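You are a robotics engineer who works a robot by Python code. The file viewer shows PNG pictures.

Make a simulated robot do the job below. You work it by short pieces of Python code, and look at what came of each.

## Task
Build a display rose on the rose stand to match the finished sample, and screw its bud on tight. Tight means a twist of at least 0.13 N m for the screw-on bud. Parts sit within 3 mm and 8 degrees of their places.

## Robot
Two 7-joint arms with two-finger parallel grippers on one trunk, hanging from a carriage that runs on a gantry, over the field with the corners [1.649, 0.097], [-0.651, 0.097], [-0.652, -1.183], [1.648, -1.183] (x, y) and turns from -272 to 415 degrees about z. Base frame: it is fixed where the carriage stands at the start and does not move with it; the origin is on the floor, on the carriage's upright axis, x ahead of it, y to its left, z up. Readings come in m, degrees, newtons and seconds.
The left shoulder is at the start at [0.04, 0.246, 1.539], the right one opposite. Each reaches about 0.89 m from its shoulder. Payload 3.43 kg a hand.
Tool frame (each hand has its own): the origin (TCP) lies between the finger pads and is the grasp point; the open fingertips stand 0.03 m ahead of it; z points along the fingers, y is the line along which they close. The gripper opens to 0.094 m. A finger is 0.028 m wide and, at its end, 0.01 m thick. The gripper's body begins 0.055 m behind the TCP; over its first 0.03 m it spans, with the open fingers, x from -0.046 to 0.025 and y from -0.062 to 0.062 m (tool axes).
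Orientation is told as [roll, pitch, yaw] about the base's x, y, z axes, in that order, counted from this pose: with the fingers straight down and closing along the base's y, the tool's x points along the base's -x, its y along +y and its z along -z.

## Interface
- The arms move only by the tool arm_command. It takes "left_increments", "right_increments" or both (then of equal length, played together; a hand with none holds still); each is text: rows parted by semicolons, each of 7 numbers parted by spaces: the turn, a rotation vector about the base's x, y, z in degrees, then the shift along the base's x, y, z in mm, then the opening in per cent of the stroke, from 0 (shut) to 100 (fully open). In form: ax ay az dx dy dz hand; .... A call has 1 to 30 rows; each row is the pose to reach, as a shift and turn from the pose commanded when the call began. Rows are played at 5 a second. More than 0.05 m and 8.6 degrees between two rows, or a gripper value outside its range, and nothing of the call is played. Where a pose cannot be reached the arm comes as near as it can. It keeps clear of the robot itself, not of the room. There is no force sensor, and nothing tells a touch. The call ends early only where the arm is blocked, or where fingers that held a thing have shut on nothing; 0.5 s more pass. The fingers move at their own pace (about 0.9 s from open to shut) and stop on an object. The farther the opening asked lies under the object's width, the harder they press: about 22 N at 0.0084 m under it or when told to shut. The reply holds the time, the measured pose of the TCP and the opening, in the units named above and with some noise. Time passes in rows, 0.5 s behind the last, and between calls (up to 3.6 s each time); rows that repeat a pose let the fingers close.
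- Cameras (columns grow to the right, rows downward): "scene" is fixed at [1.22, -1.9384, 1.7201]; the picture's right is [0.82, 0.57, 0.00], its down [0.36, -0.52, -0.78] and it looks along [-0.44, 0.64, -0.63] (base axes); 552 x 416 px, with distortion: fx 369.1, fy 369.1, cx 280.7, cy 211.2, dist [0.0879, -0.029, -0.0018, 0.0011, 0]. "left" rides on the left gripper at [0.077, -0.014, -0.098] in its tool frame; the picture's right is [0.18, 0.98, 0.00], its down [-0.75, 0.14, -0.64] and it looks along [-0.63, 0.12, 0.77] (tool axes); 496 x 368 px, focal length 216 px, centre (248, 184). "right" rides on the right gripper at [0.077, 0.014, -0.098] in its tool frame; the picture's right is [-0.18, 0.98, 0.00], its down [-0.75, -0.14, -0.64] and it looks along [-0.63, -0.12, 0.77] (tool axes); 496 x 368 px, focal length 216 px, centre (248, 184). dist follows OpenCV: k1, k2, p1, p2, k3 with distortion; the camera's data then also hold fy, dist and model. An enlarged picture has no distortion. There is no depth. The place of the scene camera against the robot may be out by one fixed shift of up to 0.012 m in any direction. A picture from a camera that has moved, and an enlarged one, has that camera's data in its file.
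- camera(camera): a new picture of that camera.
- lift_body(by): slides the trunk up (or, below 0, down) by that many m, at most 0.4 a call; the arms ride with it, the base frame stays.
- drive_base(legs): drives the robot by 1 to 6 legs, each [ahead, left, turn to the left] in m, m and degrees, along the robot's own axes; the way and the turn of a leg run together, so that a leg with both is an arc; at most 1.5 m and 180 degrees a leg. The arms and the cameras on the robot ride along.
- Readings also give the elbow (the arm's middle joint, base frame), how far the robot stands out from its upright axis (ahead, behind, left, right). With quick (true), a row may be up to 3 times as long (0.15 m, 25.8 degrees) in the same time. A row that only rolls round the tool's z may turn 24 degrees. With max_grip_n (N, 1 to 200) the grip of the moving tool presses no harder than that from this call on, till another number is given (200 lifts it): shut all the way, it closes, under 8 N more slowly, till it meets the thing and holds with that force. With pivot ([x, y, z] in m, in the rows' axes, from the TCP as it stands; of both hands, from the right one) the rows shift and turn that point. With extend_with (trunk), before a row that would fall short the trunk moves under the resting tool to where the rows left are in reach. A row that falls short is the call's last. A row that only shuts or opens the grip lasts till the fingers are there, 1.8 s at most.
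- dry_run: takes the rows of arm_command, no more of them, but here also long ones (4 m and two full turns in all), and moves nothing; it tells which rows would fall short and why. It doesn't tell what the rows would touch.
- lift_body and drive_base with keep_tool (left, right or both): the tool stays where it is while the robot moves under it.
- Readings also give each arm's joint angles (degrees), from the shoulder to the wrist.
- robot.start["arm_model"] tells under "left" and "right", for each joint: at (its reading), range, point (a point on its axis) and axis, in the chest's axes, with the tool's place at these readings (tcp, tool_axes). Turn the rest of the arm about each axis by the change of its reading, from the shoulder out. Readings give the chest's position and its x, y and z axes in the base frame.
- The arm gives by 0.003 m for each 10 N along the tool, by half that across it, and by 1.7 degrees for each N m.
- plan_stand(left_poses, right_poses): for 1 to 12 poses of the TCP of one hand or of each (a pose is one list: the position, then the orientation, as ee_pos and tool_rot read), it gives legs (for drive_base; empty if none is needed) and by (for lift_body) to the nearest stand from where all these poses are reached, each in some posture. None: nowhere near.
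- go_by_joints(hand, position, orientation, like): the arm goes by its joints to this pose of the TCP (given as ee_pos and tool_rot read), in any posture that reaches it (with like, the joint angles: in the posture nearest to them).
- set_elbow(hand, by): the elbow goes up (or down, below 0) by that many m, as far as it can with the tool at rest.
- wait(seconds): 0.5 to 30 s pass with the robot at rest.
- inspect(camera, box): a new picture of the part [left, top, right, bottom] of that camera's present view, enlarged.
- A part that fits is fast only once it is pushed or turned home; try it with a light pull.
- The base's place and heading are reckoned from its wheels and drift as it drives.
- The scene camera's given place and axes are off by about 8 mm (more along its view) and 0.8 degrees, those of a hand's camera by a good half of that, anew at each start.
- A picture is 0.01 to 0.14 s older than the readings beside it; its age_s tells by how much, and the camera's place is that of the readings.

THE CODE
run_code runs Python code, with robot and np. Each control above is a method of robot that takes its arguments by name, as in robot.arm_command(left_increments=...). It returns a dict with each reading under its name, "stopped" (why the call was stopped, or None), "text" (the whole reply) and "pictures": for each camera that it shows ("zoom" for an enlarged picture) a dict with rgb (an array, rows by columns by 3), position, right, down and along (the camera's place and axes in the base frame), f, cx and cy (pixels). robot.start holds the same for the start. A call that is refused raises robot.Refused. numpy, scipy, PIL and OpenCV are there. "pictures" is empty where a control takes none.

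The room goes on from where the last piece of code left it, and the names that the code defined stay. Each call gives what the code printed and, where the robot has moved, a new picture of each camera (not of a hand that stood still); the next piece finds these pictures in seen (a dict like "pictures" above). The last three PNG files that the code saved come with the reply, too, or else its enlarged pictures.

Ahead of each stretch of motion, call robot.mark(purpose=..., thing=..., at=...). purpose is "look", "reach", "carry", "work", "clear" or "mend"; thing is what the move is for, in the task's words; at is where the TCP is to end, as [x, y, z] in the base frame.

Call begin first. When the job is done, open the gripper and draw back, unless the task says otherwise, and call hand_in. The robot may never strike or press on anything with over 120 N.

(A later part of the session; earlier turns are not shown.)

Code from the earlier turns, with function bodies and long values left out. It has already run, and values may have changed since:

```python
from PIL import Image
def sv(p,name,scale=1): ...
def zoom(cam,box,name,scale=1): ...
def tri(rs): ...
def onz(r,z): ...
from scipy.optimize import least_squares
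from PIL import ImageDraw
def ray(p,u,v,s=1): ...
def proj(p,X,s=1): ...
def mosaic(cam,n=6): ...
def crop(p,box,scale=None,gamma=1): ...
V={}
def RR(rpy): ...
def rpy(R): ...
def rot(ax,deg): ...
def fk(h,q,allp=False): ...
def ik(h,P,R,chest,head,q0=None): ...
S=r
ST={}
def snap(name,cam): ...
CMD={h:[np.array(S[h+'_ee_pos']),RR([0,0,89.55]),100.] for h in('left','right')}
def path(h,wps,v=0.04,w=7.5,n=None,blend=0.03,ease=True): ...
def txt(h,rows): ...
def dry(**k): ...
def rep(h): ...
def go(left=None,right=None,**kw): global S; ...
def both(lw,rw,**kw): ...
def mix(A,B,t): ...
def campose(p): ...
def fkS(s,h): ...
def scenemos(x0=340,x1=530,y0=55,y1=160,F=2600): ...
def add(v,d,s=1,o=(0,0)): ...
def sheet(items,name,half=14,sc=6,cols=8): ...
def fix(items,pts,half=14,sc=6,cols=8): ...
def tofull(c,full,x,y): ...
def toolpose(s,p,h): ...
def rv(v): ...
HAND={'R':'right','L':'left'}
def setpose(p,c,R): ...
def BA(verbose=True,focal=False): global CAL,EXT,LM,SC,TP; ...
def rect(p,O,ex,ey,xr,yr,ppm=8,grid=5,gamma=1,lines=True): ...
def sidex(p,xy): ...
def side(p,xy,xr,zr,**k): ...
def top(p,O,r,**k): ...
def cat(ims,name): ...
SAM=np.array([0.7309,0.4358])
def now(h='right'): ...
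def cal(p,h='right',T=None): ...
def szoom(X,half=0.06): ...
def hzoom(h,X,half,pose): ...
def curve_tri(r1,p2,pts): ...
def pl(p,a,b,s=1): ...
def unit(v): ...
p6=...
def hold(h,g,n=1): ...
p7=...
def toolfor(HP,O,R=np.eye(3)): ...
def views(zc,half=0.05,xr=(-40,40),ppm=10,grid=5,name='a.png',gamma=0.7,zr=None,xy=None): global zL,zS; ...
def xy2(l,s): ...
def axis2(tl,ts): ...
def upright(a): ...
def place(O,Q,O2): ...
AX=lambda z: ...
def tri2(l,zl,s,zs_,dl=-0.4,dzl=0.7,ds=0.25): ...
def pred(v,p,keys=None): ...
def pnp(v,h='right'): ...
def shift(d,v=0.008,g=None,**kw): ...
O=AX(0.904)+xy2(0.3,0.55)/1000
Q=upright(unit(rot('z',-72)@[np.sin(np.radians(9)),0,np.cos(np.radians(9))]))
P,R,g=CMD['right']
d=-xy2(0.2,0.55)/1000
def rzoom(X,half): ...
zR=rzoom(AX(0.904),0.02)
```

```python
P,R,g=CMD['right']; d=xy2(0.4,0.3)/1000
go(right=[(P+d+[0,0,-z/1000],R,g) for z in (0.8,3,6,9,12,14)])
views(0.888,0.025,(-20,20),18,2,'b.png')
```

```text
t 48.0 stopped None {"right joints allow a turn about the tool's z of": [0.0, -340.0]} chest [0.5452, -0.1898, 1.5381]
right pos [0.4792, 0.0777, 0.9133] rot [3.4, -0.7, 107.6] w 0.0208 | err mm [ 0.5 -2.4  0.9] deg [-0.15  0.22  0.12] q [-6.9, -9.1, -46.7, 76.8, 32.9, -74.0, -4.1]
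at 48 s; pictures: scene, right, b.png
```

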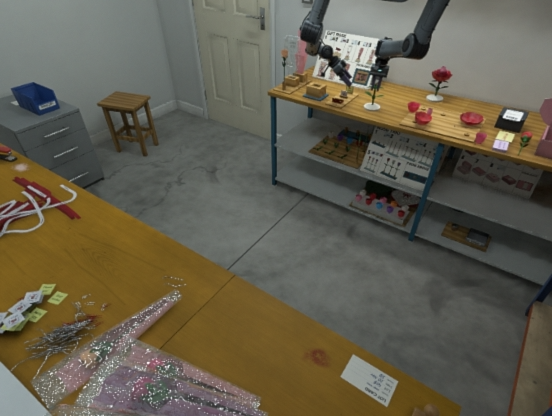

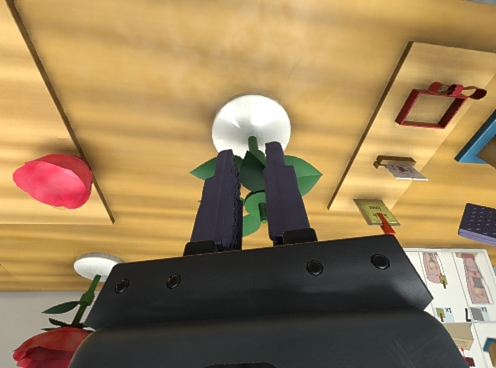

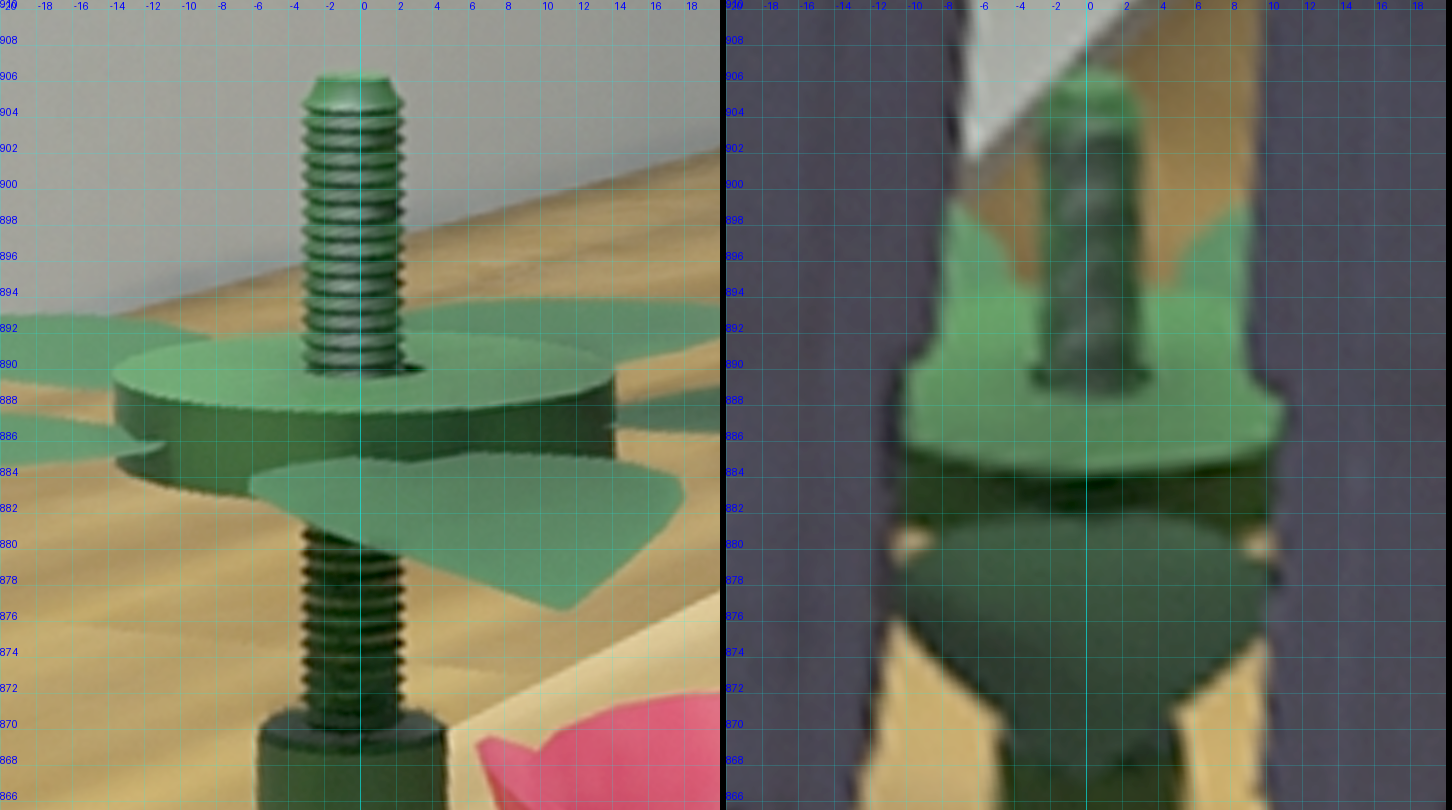

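```python
P,R,g=CMD['right']; d=xy2(-0.35,0)/1000
go(right=[(P+d+[0,0,-z/1000],R,g) for z in (1,4,7.5,11,13.8,15.3)])
views(0.88,0.025,(-20,20),18,2,'b.png')
p11=cal(V['R11'])
h1,e=tri([ray(CAL['R2'],554.5*2,393*2),ray(CAL['R8'],58*2,468*2),ray(CAL['R0'],1900+507.5/.7,200+686.5/.7)]); print(h1,e)
def around(p,X,half,size=560,gamma=1):
    uv=proj(p,X); k=half/((np.array(X)-p['position'])@p['along'])*p['f']; return crop(p,[uv[0]-k,uv[1]-k,uv[0]+k,uv[1]+k],size/2/k,gamma)
z1c=szoom(h1+[0,0,0.02],0.06)
W=[around(p,h1+[0,0,0.02],0.08) for p in (CAL['R2'],CAL['R0'],p11,p6,p7,z1c)]
def grid(W,name,cols=3):
    s=max(w['rgb'].shape[0] for w in W); s=(s+5)//10*10; o=Image.new('RGB',(cols*s,((len(W)+cols-1)//cols)*s))
    for i,w in enumerate(W): o.paste(Image.fromarray(w['rgb']),((i%cols)*s,(i//cols)*s))
    o.save(name)
grid(W,'a.png')
```

```text
t 49.4 stopped None {"right joints allow a turn about the tool's z of": [0.0, -340.0]} chest [0.5452, -0.1898, 1.5381]
right pos [0.4785, 0.0791, 0.8975] rot [3.4, -0.7, 107.6] w 0.0208 | err mm [-0.1 -1.3  0.4] deg [-0.15  0.22  0.12] q [-6.6, -9.5, -45.2, 74.0, 28.6, -71.7, -0.9]
[0.9908 0.1919 0.7741] [0.00020029700896882443, 0.0001820307138022162, 0.00034155665252409874]
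at 49 s; pictures: scene, right, b.png, a.png
```

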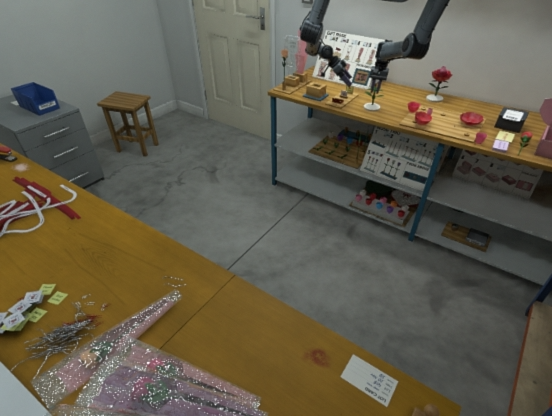

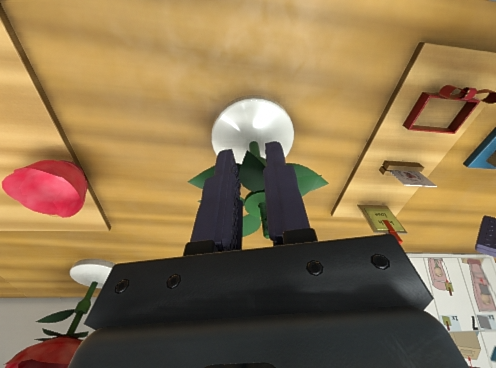

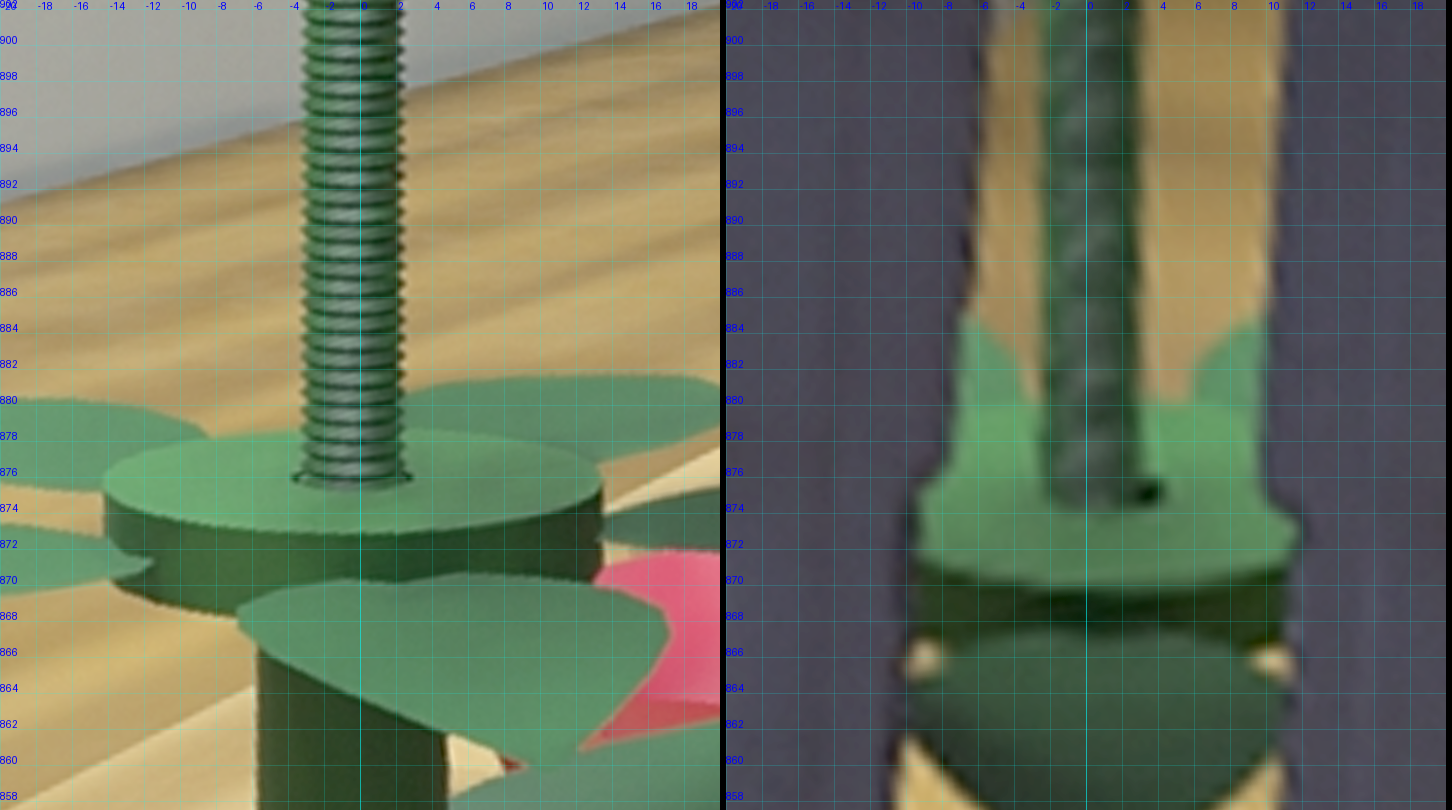

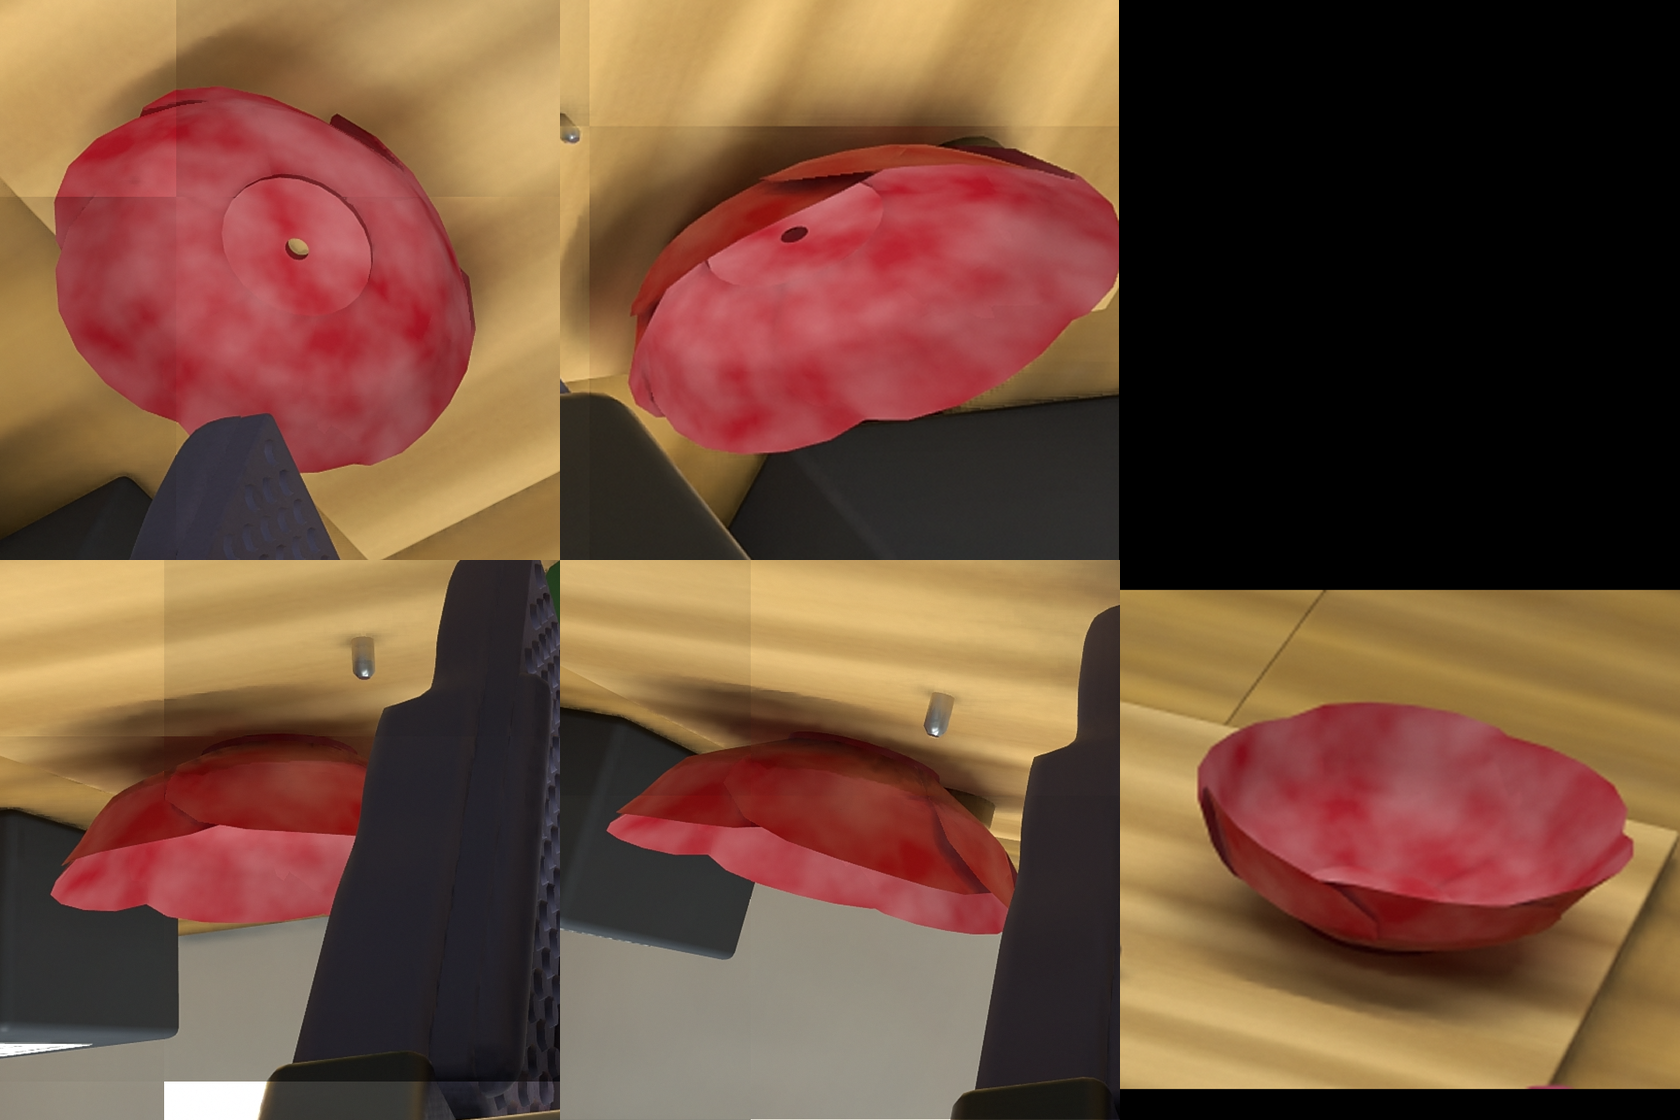

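```python
def fitaxis(c0,circles,a0=(0,0),csig=0.4):
    """circles: list of (h0,r0,sig,[(view,[(u,v),..]),..]) mm; first h fixed"""
    data=[[ray(p,*uv) for p,pts in c[3] for uv in pts] for c in circles]
    def f(x):
        c=c0+x[:3]/1000; a=unit([x[3],x[4],1]); out=list(x[:3]/csig)
        for i,rs in enumerate(data):
            h,r=x[5+2*i:7+2*i]; cen=c+a*h/1000
            u=unit(np.cross(a,[0,1,0])); w=np.cross(a,u); t=np.linspace(0,2*np.pi,1440); Pts=cen+r/1000*(np.outer(np.cos(t),u)+np.outer(np.sin(t),w))
            for o,d in rs:
                X=o+d*((cen-o)@a)/(d@a); sg=np.sign(np.linalg.norm(X-cen)*1000-r)
                out.append(sg*np.linalg.norm(np.cross(Pts-o,d),axis=1).min()*1000/circles[i][2])
        out.append((x[5]-circles[0][0])*100); return np.array(out)
    s=least_squares(f,np.r_[0,0,0,a0,[k for c in circles for k in c[:2]]],diff_step=None,x_scale=np.r_[1,1,1,.02,.02,[1]*2*len(circles)])
    a=unit([s.x[3],s.x[4],1]); print('c',c0+s.x[:3]/1000,'axis',a,'tilt',np.degrees(np.arccos(a[2])).round(1),'h,r',s.x[5:].round(1),'rms',s.fun.std().round(2)); return c0+s.x[:3]/1000,a
def sub(i,pts,cols=3,s=560): return (W[i],[(x-(i%cols)*s,y-(i//cols)*s) for x,y in pts])
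hub=(0,22,0.3,[sub(0,[(222,235),(232,196),(255,178),(285,176),(325,188),(357,218),(371,255),(365,288),(340,310),(310,315),(270,303),(238,274)]),sub(1,[(708,266),(722,283),(760,287),(882,208),(868,186),(865,240)])])
rim=(35,57,1.2,[sub(0,[(55,205),(70,157),(57,290),(80,355),(130,405),(310,472),(415,443),(460,390),(472,320),(430,205),(375,142),(265,105),(210,98)]),sub(1,[(660,432),(730,454),(810,445),(910,420),(990,390),(1060,330),(1118,260),(1110,205),(1020,166),(930,166),(720,255)]),sub(3,[(52,895),(115,910),(180,919),(260,921),(290,833),(150,836)]),sub(4,[(608,830),(670,853),(760,880),(830,902),(950,930),(1000,932),(870,868),(950,890),(690,820)]),sub(5,[(1200,765),(1250,725),(1370,703),(1470,716),(1570,762),(1622,805),(1560,888),(1480,903),(1290,872),(1230,822)])])
fitaxis(h1,[hub]); h1,a1=fitaxis(h1,[hub,rim])
def frame(a): return upright(a).T
F1=frame(a1)
p1c=cal(V['R1'])
cat([rect(CAL['R2'],h1+a1*0.035,F1[:,0],F1[:,1],(-65,65),(-65,65),ppm=6,grid=10),top(p1c,np.r_[SAM,0.912],65,ppm=6,grid=10,gamma=0.6)],'a.png')
```

```text
c [0.9905 0.1916 0.7745] axis [ 0.028  -0.0234  0.9993] tilt 2.1 h,r [ 0.  22.3] rms 1.32
c [0.9908 0.1917 0.7741] axis [ 0.0158 -0.0387  0.9991] tilt 2.4 h,r [ 0.  22.2 32.8 58.1] rms 1.11
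at 49 s; pictures: a.png
```

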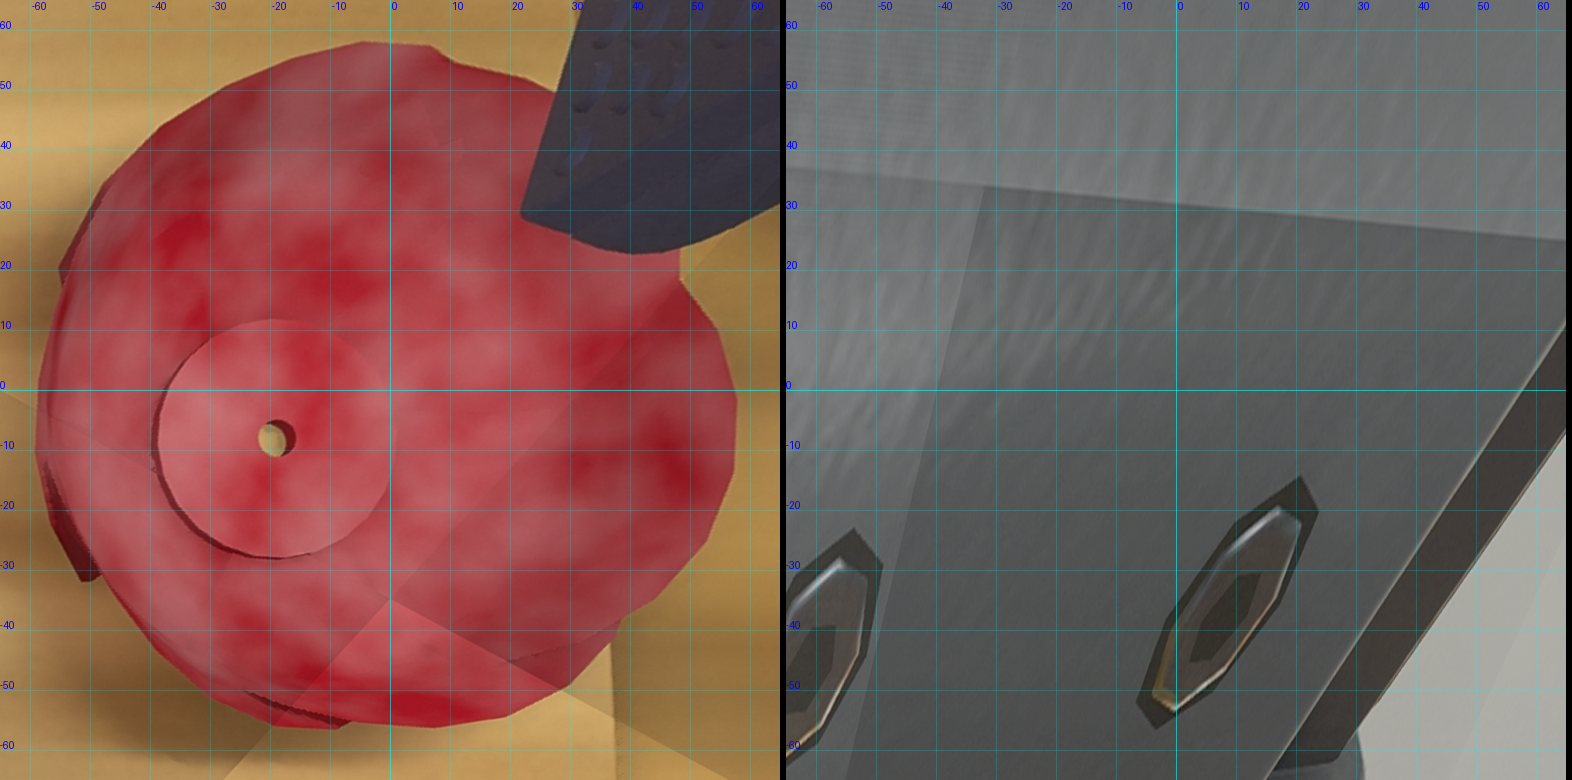

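```python
def calv(v):
    h=HAND[v[0]]; return CAL[v] if v in CAL else cal(V[v],h,toolpose(ST[v],V[v],h))
p1c=calv('R1')
cat([rect(CAL['R2'],h1+a1*0.033,F1[:,0],F1[:,1],(-65,65),(-65,65),ppm=6,grid=10),top(p1c,np.r_[SAM,0.912],65,ppm=6,grid=10,gamma=0.6)],'a.png')
cat([rect(calv('R11'),h1+a1*0.033,F1[:,0],F1[:,1],(-65,65),(-65,65),ppm=6,grid=10),rect(CAL['R0'],h1+a1*0.033,F1[:,0],F1[:,1],(-65,65),(-65,65),ppm=6,grid=10)],'b.png')
cat([side(calv('R7'),h1,(-65,65),(755,825),ppm=6,grid=10,gamma=.6),side(CAL['L3'],SAM,(-65,65),(860,930),ppm=6,grid=10,gamma=.6)],'c.png')
```

```text
at 49 s; pictures: a.png, b.png, c.png
```

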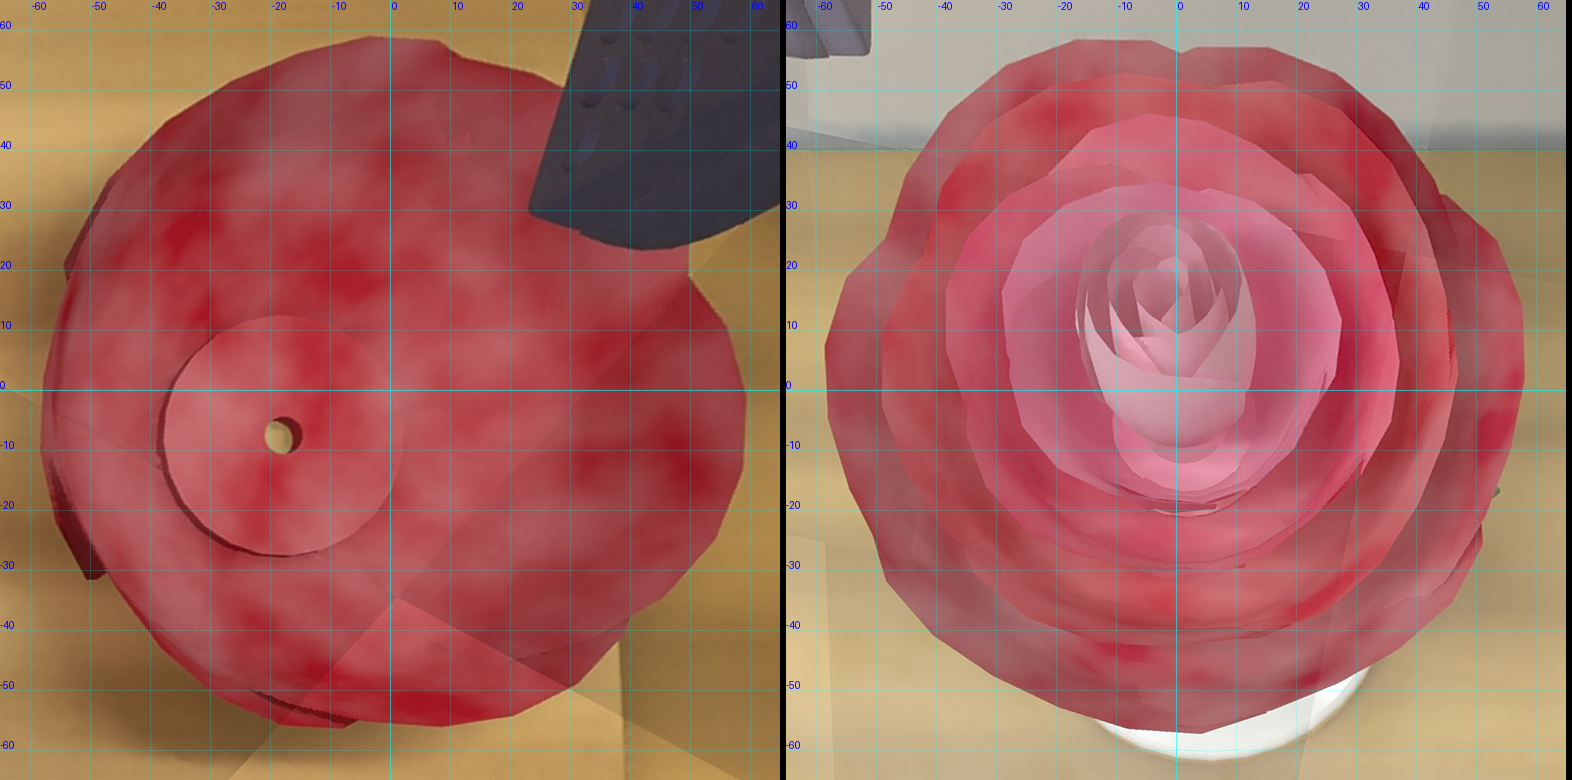

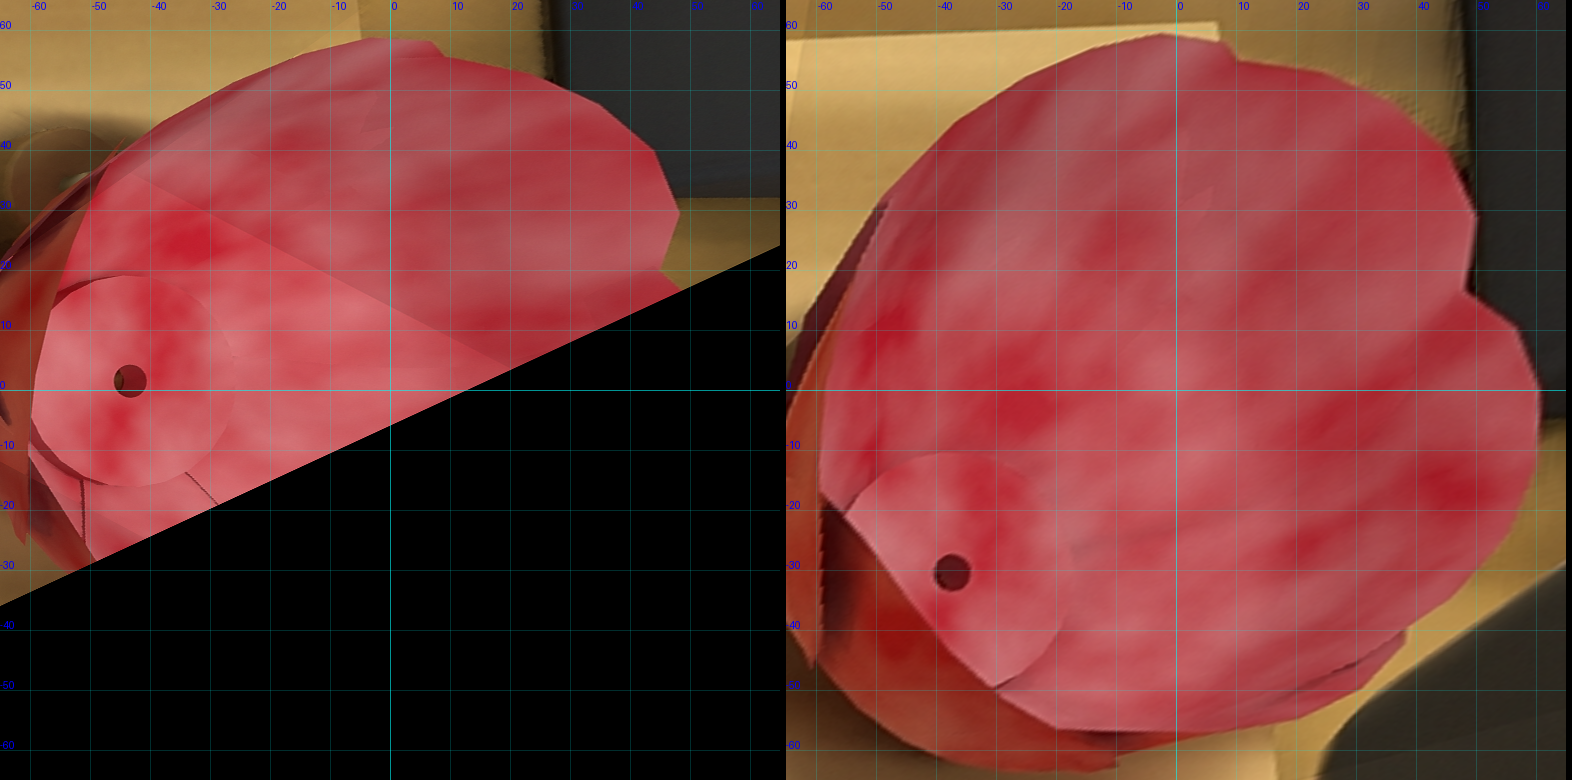

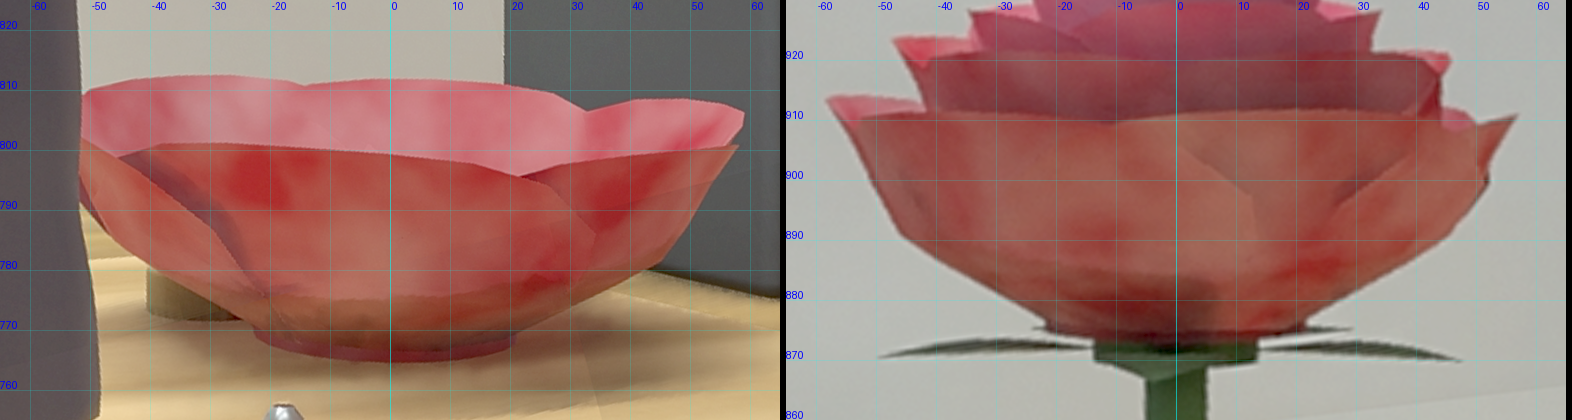

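```python
def pinch(c,a,az,r,h,slope,sgn=1):
    F=frame(a); er=F@[np.cos(np.radians(az)),np.sin(np.radians(az)),0]; s,k=np.sin(np.radians(slope)),np.cos(np.radians(slope))
    z=-(s*er+k*a); y=-sgn*(k*er-s*a); R=np.c_[np.cross(y,z),y,z]
    return c+er*r/1000+a*h/1000-0.03*z,R
Pg,Rg=pinch(h1,a1,225,48.8,17.6,28); print(Pg,rpy(Rg))
HP=(Rg.T@(h1-0.0052*a1-Pg),Rg.T@F1); Pf,Rf=toolfor(HP,AX(0.918),rot('z',133)); print(Pf,rpy(Rf))
chest=np.array(S['chest position']); print(ik('right',Pg,Rg,chest,89.55)); print(ik('right',Pf,Rf,chest,89.55))
OFF=np.array([-0.0008,-0.0014,0.0003])
P,R,_=CMD['right']; up=P+[0.004,-0.012,0.06]
rows1=[(a,b,31) for a,b,c in hold('right',31)+path('right',[(up,None,None)],v=0.025)]
robot.mark(purpose='clear',thing='calyx',at=up.tolist())
go(right=rows1)
views(0.87,0.06,(-70,70),6,10,'b.png')
pre=Pg-0.04*Rg[:,2]
rows=path('right',[(pre+[-0.06,-0.03,0.06],Rg,22),(pre-OFF,Rg,22)],v=0.04,w=8)
for P_,R_,g in rows[::2]: print(P_,(P_+R_@EXT['right'][0]).round(3))
r=dry(right=rows)
```

```text
[0.947  0.1456 0.8171] [ 28.9266   2.207  -44.9822]
[0.5269 0.1116 0.9673] [28. -0. 88.]
(array([-13.8797,  17.2164, -11.5902,  70.2316,  13.4752, -36.063 ,
       143.2406]), np.float64(0.002643853295069086), array([ 0.8856, -0.2008,  1.2148]))
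(array([-19.5619, -20.    ,  -3.9667,  95.5236, -31.0709, -74.697 ,
        28.7997]), np.float64(0.0047011136544461716), array([ 0.6732, -0.2278,  1.2284]))
t 51.3 stopped None {"right joints allow a turn about the tool's z of": [40.0, -350.0]} chest [0.5452, -0.1898, 1.5381]
right pos [0.4826, 0.0672, 0.9577] rot [3.4, -0.7, 107.6] w 0.0288 | err mm [-0.  -1.2  0.6] deg [-0.15  0.22  0.12] q [-5.8, -3.1, -54.4, 87.7, 36.1, -82.9, 0.1]
[0.4904 0.0691 0.9562] [ 0.504 -0.018  1.051]
[0.5257 0.072  0.9522] [ 0.522 -0.02   1.043]
[0.5648 0.0752 0.9477] [ 0.54  -0.018  1.034]
[0.6039 0.0785 0.9432] [ 0.559 -0.009  1.027]
[0.643  0.0817 0.9387] [0.579 0.004 1.02 ]
[0.6821 0.085  0.9342] [0.603 0.022 1.015]
[0.7213 0.0882 0.9297] [0.631 0.044 1.011]
[0.7604 0.0915 0.9252] [0.664 0.067 1.009]
[0.7995 0.0947 0.9207] [0.703 0.091 1.007]
[0.8386 0.098  0.9162] [0.747 0.115 1.006]
[0.8795 0.1047 0.9049] [0.797 0.137 0.999]
[0.9249 0.1271 0.862 ] [0.843 0.161 0.956]
every row is in reach
at 51 s; pictures: scene, right, b.png
```

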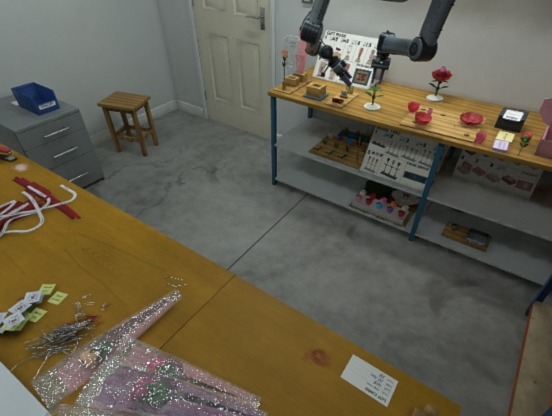

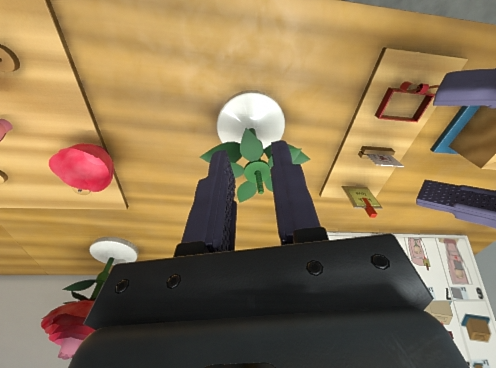

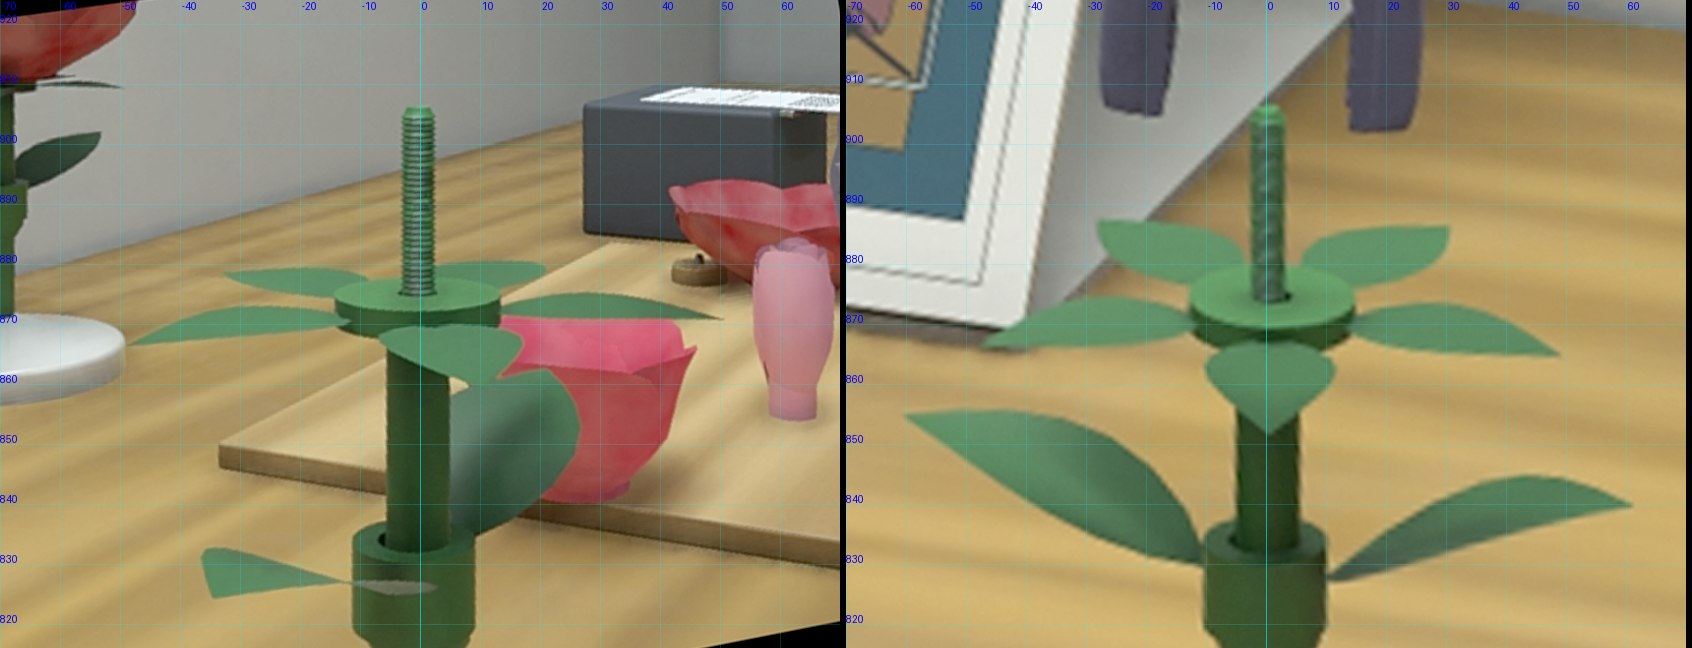

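```python
for az in (225,172):
    Pg,Rg=pinch(h1,a1,az,48.8,17.6,28)
    HP=(Rg.T@(h1-0.0052*a1-Pg),Rg.T@F1); Pf,Rf=toolfor(HP,AX(0.918),rot('z',133)); pre=Pg-0.04*Rg[:,2]
    print(az,ik('right',Pg,Rg,chest,89.55,[0,10,0,70,0,-40,140])[:2],ik('right',Pf,Rf,chest,89.55,[0,10,-50,80,50,-60,0])[:2])
    dry(right=[(pre+[-0.06,-0.03,0.06],Rg,22),(Pg,Rg,22),(Pg+[0,0,0.1],Rg,0),(Pf,Rf,0),(Pf-[0,0,0.044],Rf,0)])
```

```text
225 (array([-13.8798,  17.216 , -11.5896,  70.2316,  13.4752, -36.0629,
       143.2399]), np.float64(0.002643801402508398)) (array([-19.5619, -20.    ,  -3.9667,  95.5236, -31.0709, -74.697 ,
        28.7997]), np.float64(0.0047011246119152035))
every row is in reach
172 (array([  9.2375,   5.4101, -11.4976,  46.2488,  35.296 , -55.7564,
       169.    ]), np.float64(0.003843869232308225)) (array([-19.991 ,   6.0157, -51.2963, 100.7287,  28.8581, -51.4351,
        74.4585]), np.float64(0.004516887246376646))
every row is in reach
at 51 s; pictures: scene
```

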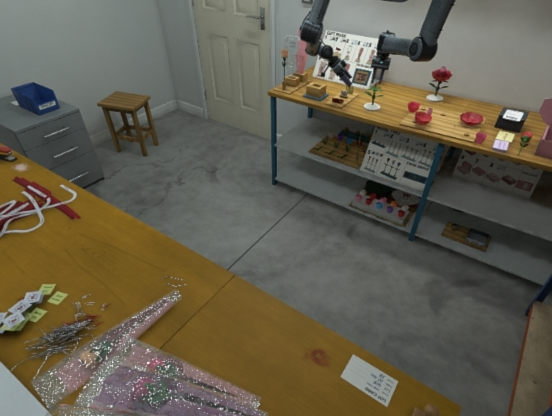

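```python
Pg,Rg=pinch(h1,a1,225,48.8,17.6,28); pre=Pg-0.04*Rg[:,2]
robot.mark(purpose='reach',thing='largest petal cup',at=Pg.tolist())
go(right=path('right',[(pre+[-0.06,-0.03,0.06],Rg,22),(pre-OFF,Rg,22)],v=0.04,w=8))
snap('R13','right'); p=calv('R13'); print((now()[0]-CMD['right'][0])*1000)
def overlay(p,name,circs=(),pts=(),box=(0,0,2976,1600),scale=0.5,gamma=1):
    c=crop(p,box,scale,gamma) if box is not None else p; im=Image.fromarray(c['rgb']); d=ImageDraw.Draw(im)
    for cen,a,r in circs:
        F=frame(a); t=np.linspace(0,2*np.pi,73); uv=proj(c,cen+r/1000*(np.outer(np.cos(t),F[:,0])+np.outer(np.sin(t),F[:,1])))
        for u,v in uv: d.ellipse([u-.7,v-.7,u+.7,v+.7],fill=(0,255,255))
    for X in pts:
        u,v=proj(c,X); d.line([u-5,v,u+5,v],fill=(0,0,255)); d.line([u,v-5,u,v+5],fill=(0,0,255))
    im.save(name); return c
overlay(p,'a.png',[(h1,a1,22.2),(h1+a1*0.0328,a1,58)],[h1]+[LM[k] for k in('pin','p4','B','C','y0','y1','y2','y3','p2')]);
```

```text
t 56.7 stopped None {"right joints allow a turn about the tool's z of": [20.0, -360.0]} chest [0.5452, -0.1899, 1.538]
right pos [0.935, 0.1314, 0.8527] rot [29.0, 2.3, -44.8] w 0.0197 | err mm [-0.1 -1.   0.9] deg [0.12 0.01 0.18] q [-17.8, -4.9, 15.4, 81.9, 13.9, -35.7, 107.8]
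[ 1.1064 -0.6139  0.8608]
at 57 s; pictures: scene, right, a.png
```

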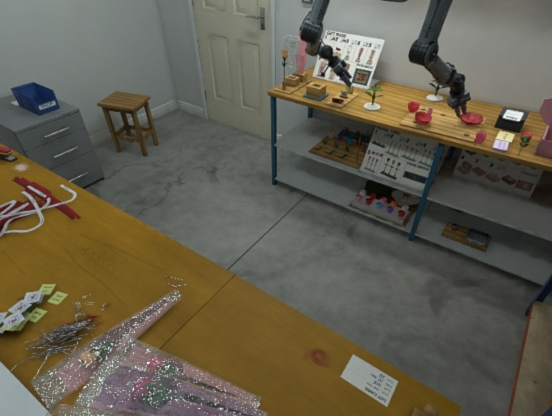

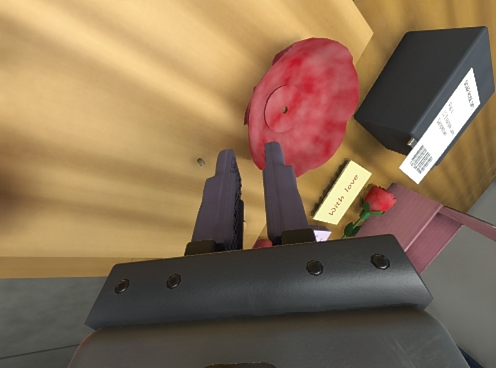

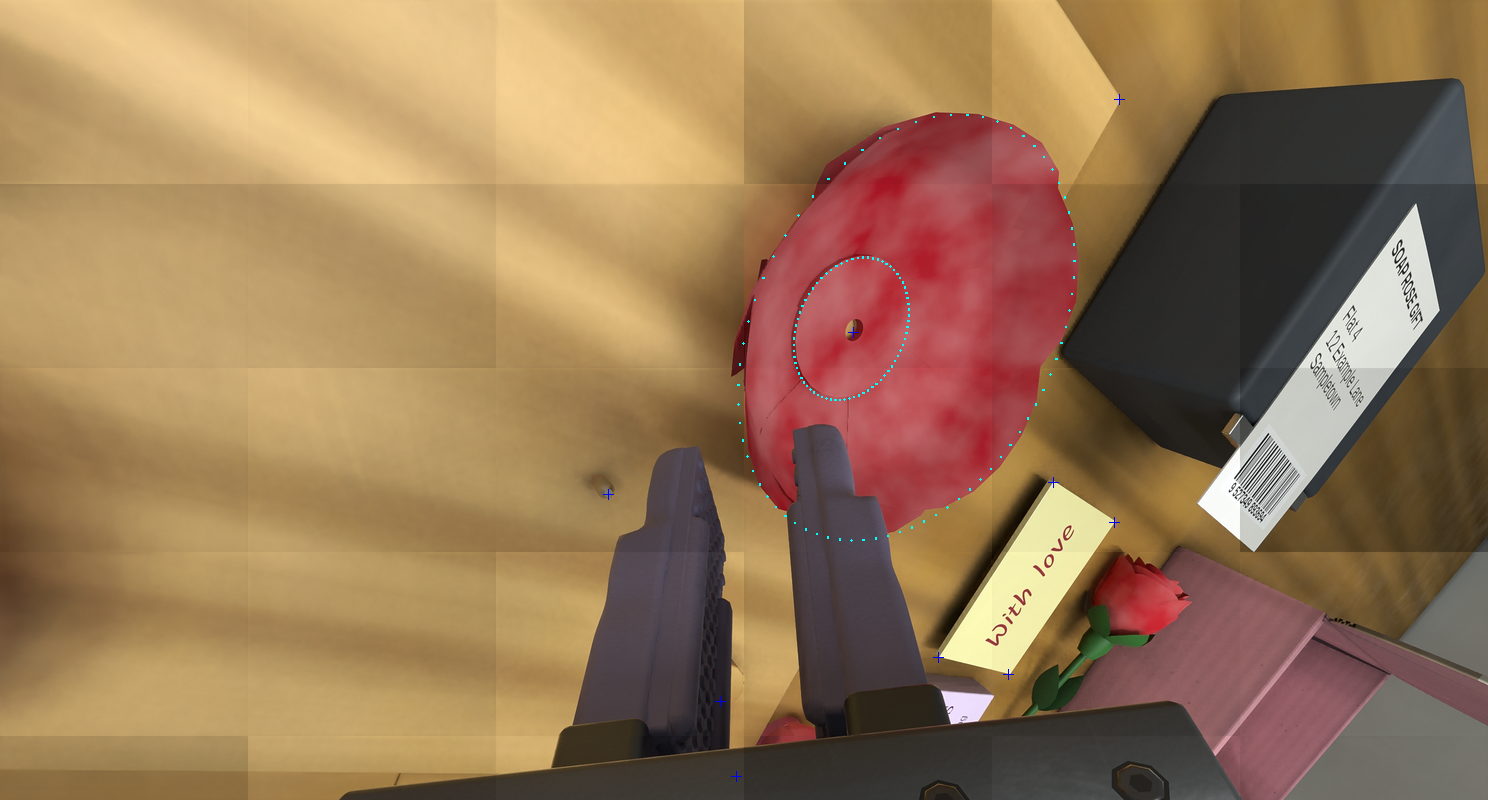

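```python
OFF=np.array([0.0004,-0.0008,0.0005])
rows=path('right',[(Pg-OFF,Rg,20)],v=0.016)
go(right=rows+[(rows[-1][0],rows[-1][1],0)])
snap('R14','right'); p=calv('R14'); print((now()[0]-CMD['right'][0])*1000)
overlay(p,'a.png',[(h1,a1,22.2),(h1+a1*0.0328,a1,58)],[h1]+[LM[k] for k in('pin','C','y0','y1','y2','y3')]);
z=szoom(h1+[0,0,0.02],0.06); overlay(z,'b.png',[(h1+a1*0.0328,a1,58)],box=(0,0,552,416),scale=2);
```

```text
t 58.6 stopped None {"right joints allow a turn about the tool's z of": [40.0, -360.0]} chest [0.5452, -0.1898, 1.538]
right pos [0.9445, 0.1442, 0.8166] rot [29.0, 2.3, -44.8] w 0.0067 | err mm [-2.1 -2.2 -0. ] deg [0.12 0.01 0.18] q [-11.9, -3.2, 16.8, 70.1, 12.3, -30.2, 109.0]
[-1.4777 -1.4319  0.0015]
at 59 s; pictures: scene, right, a.png, b.png
```

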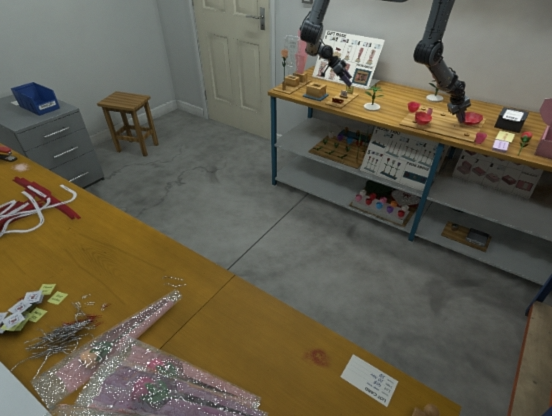

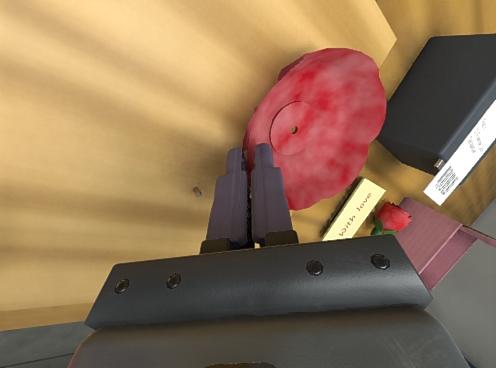

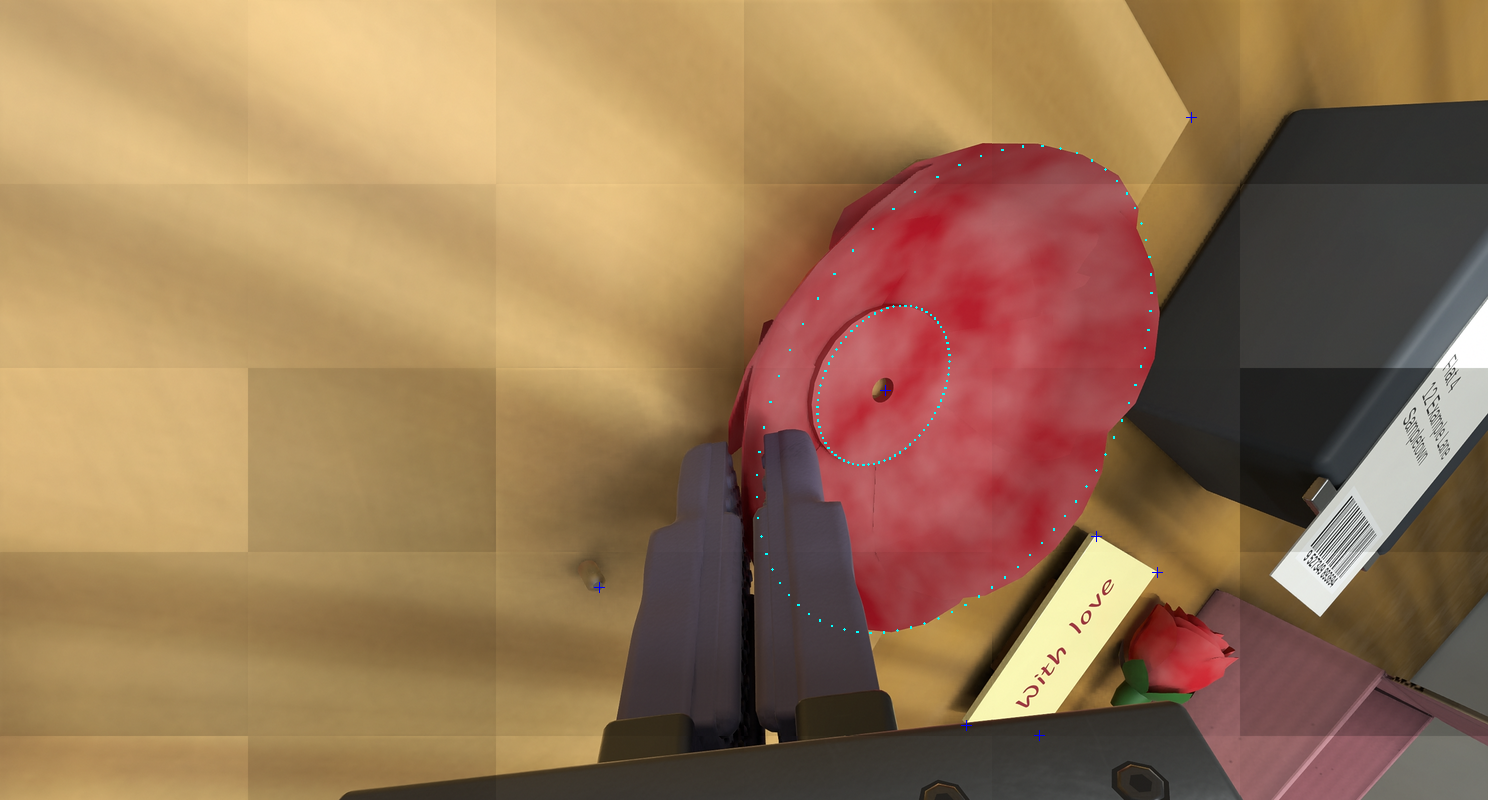

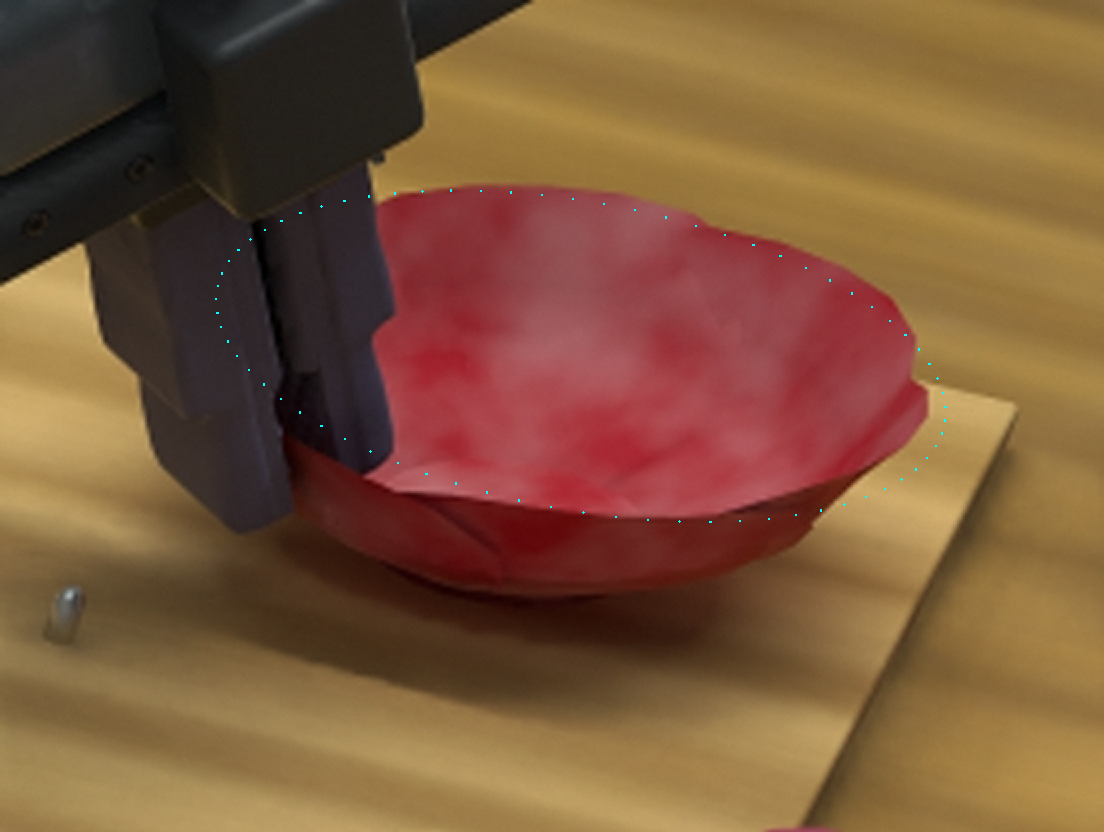

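```python
T=now(); a1b=unit(a1+np.tan(np.radians(3.5))*np.array([-.707,-.707,0])); h1b=h1+[-0.0012,-0.0008,0.0008]
HP=(T[1].T@(h1b-0.0052*a1b-T[0]),T[1].T@frame(a1b)); Pf,Rf=toolfor(HP,AX(0.920),rot('z',133))
OFF=np.array([-0.001,-0.0014,0.0004]); P=CMD['right'][0]
rows=path('right',[(P+[-0.005,-0.005,0.10],None,None),(Pf+[0.06,0,0.012],Rf,None),(Pf-OFF,Rf,None)],v=0.036,w=7.5)
for P_,R_,g in rows[::2]: print(P_,(P_+R_@HP[0]).round(3))
r=dry(right=rows)
if 'every row' in r['text']:
    robot.mark(purpose='carry',thing='largest petal cup',at=(Pf-[0,0,0.046]).tolist())
    go(right=rows)
    views(0.93,0.06,(-70,70),6,10,'a.png')
    views(0.916,0.025,(-28,28),14,2,'b.png')
    snap('R15','right'); p=calv('R15'); overlay(p,'c.png',[(AX(0.9252),[0,0,1],22.2),(AX(0.958),[0,0,1],58)],[AX(0.9252),AX(0.8192),AX(0.782)])
```

```text
[0.9459 0.1457 0.8309] [0.991 0.192 0.784]
[0.9424 0.1425 0.8947] [0.987 0.189 0.848]
[0.9136 0.139  0.9219] [0.95  0.192 0.875]
[0.8738 0.1356 0.9294] [0.895 0.196 0.882]
[0.8339 0.1323 0.9369] [0.84  0.196 0.889]
[0.794  0.1289 0.9444] [0.784 0.192 0.896]
[0.7542 0.1255 0.9519] [0.729 0.183 0.903]
[0.7143 0.1221 0.9594] [0.675 0.171 0.91 ]
[0.6744 0.1187 0.9668] [0.625 0.156 0.917]
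[0.6346 0.1154 0.9743] [0.578 0.138 0.923]
[0.5942 0.1121 0.9815] [0.534 0.119 0.93 ]
[0.5395 0.1122 0.9743] [0.479 0.115 0.923]
every row is in reach
t 63.9 stopped None {"right joints allow a turn about the tool's z of": [50.0, -340.0]} chest [0.5453, -0.1898, 1.5382]
right pos [0.5264, 0.111, 0.9718] rot [24.3, 0.2, 87.9] w 0.0068 | err mm [ 0.9 -1.5  0.4] deg [-0.12 -0.23 -0.2 ] q [-6.5, 2.0, -23.3, 92.4, -56.7, -64.1, 80.7]
at 64 s; pictures: scene, right, a.png, b.png, c.png
```

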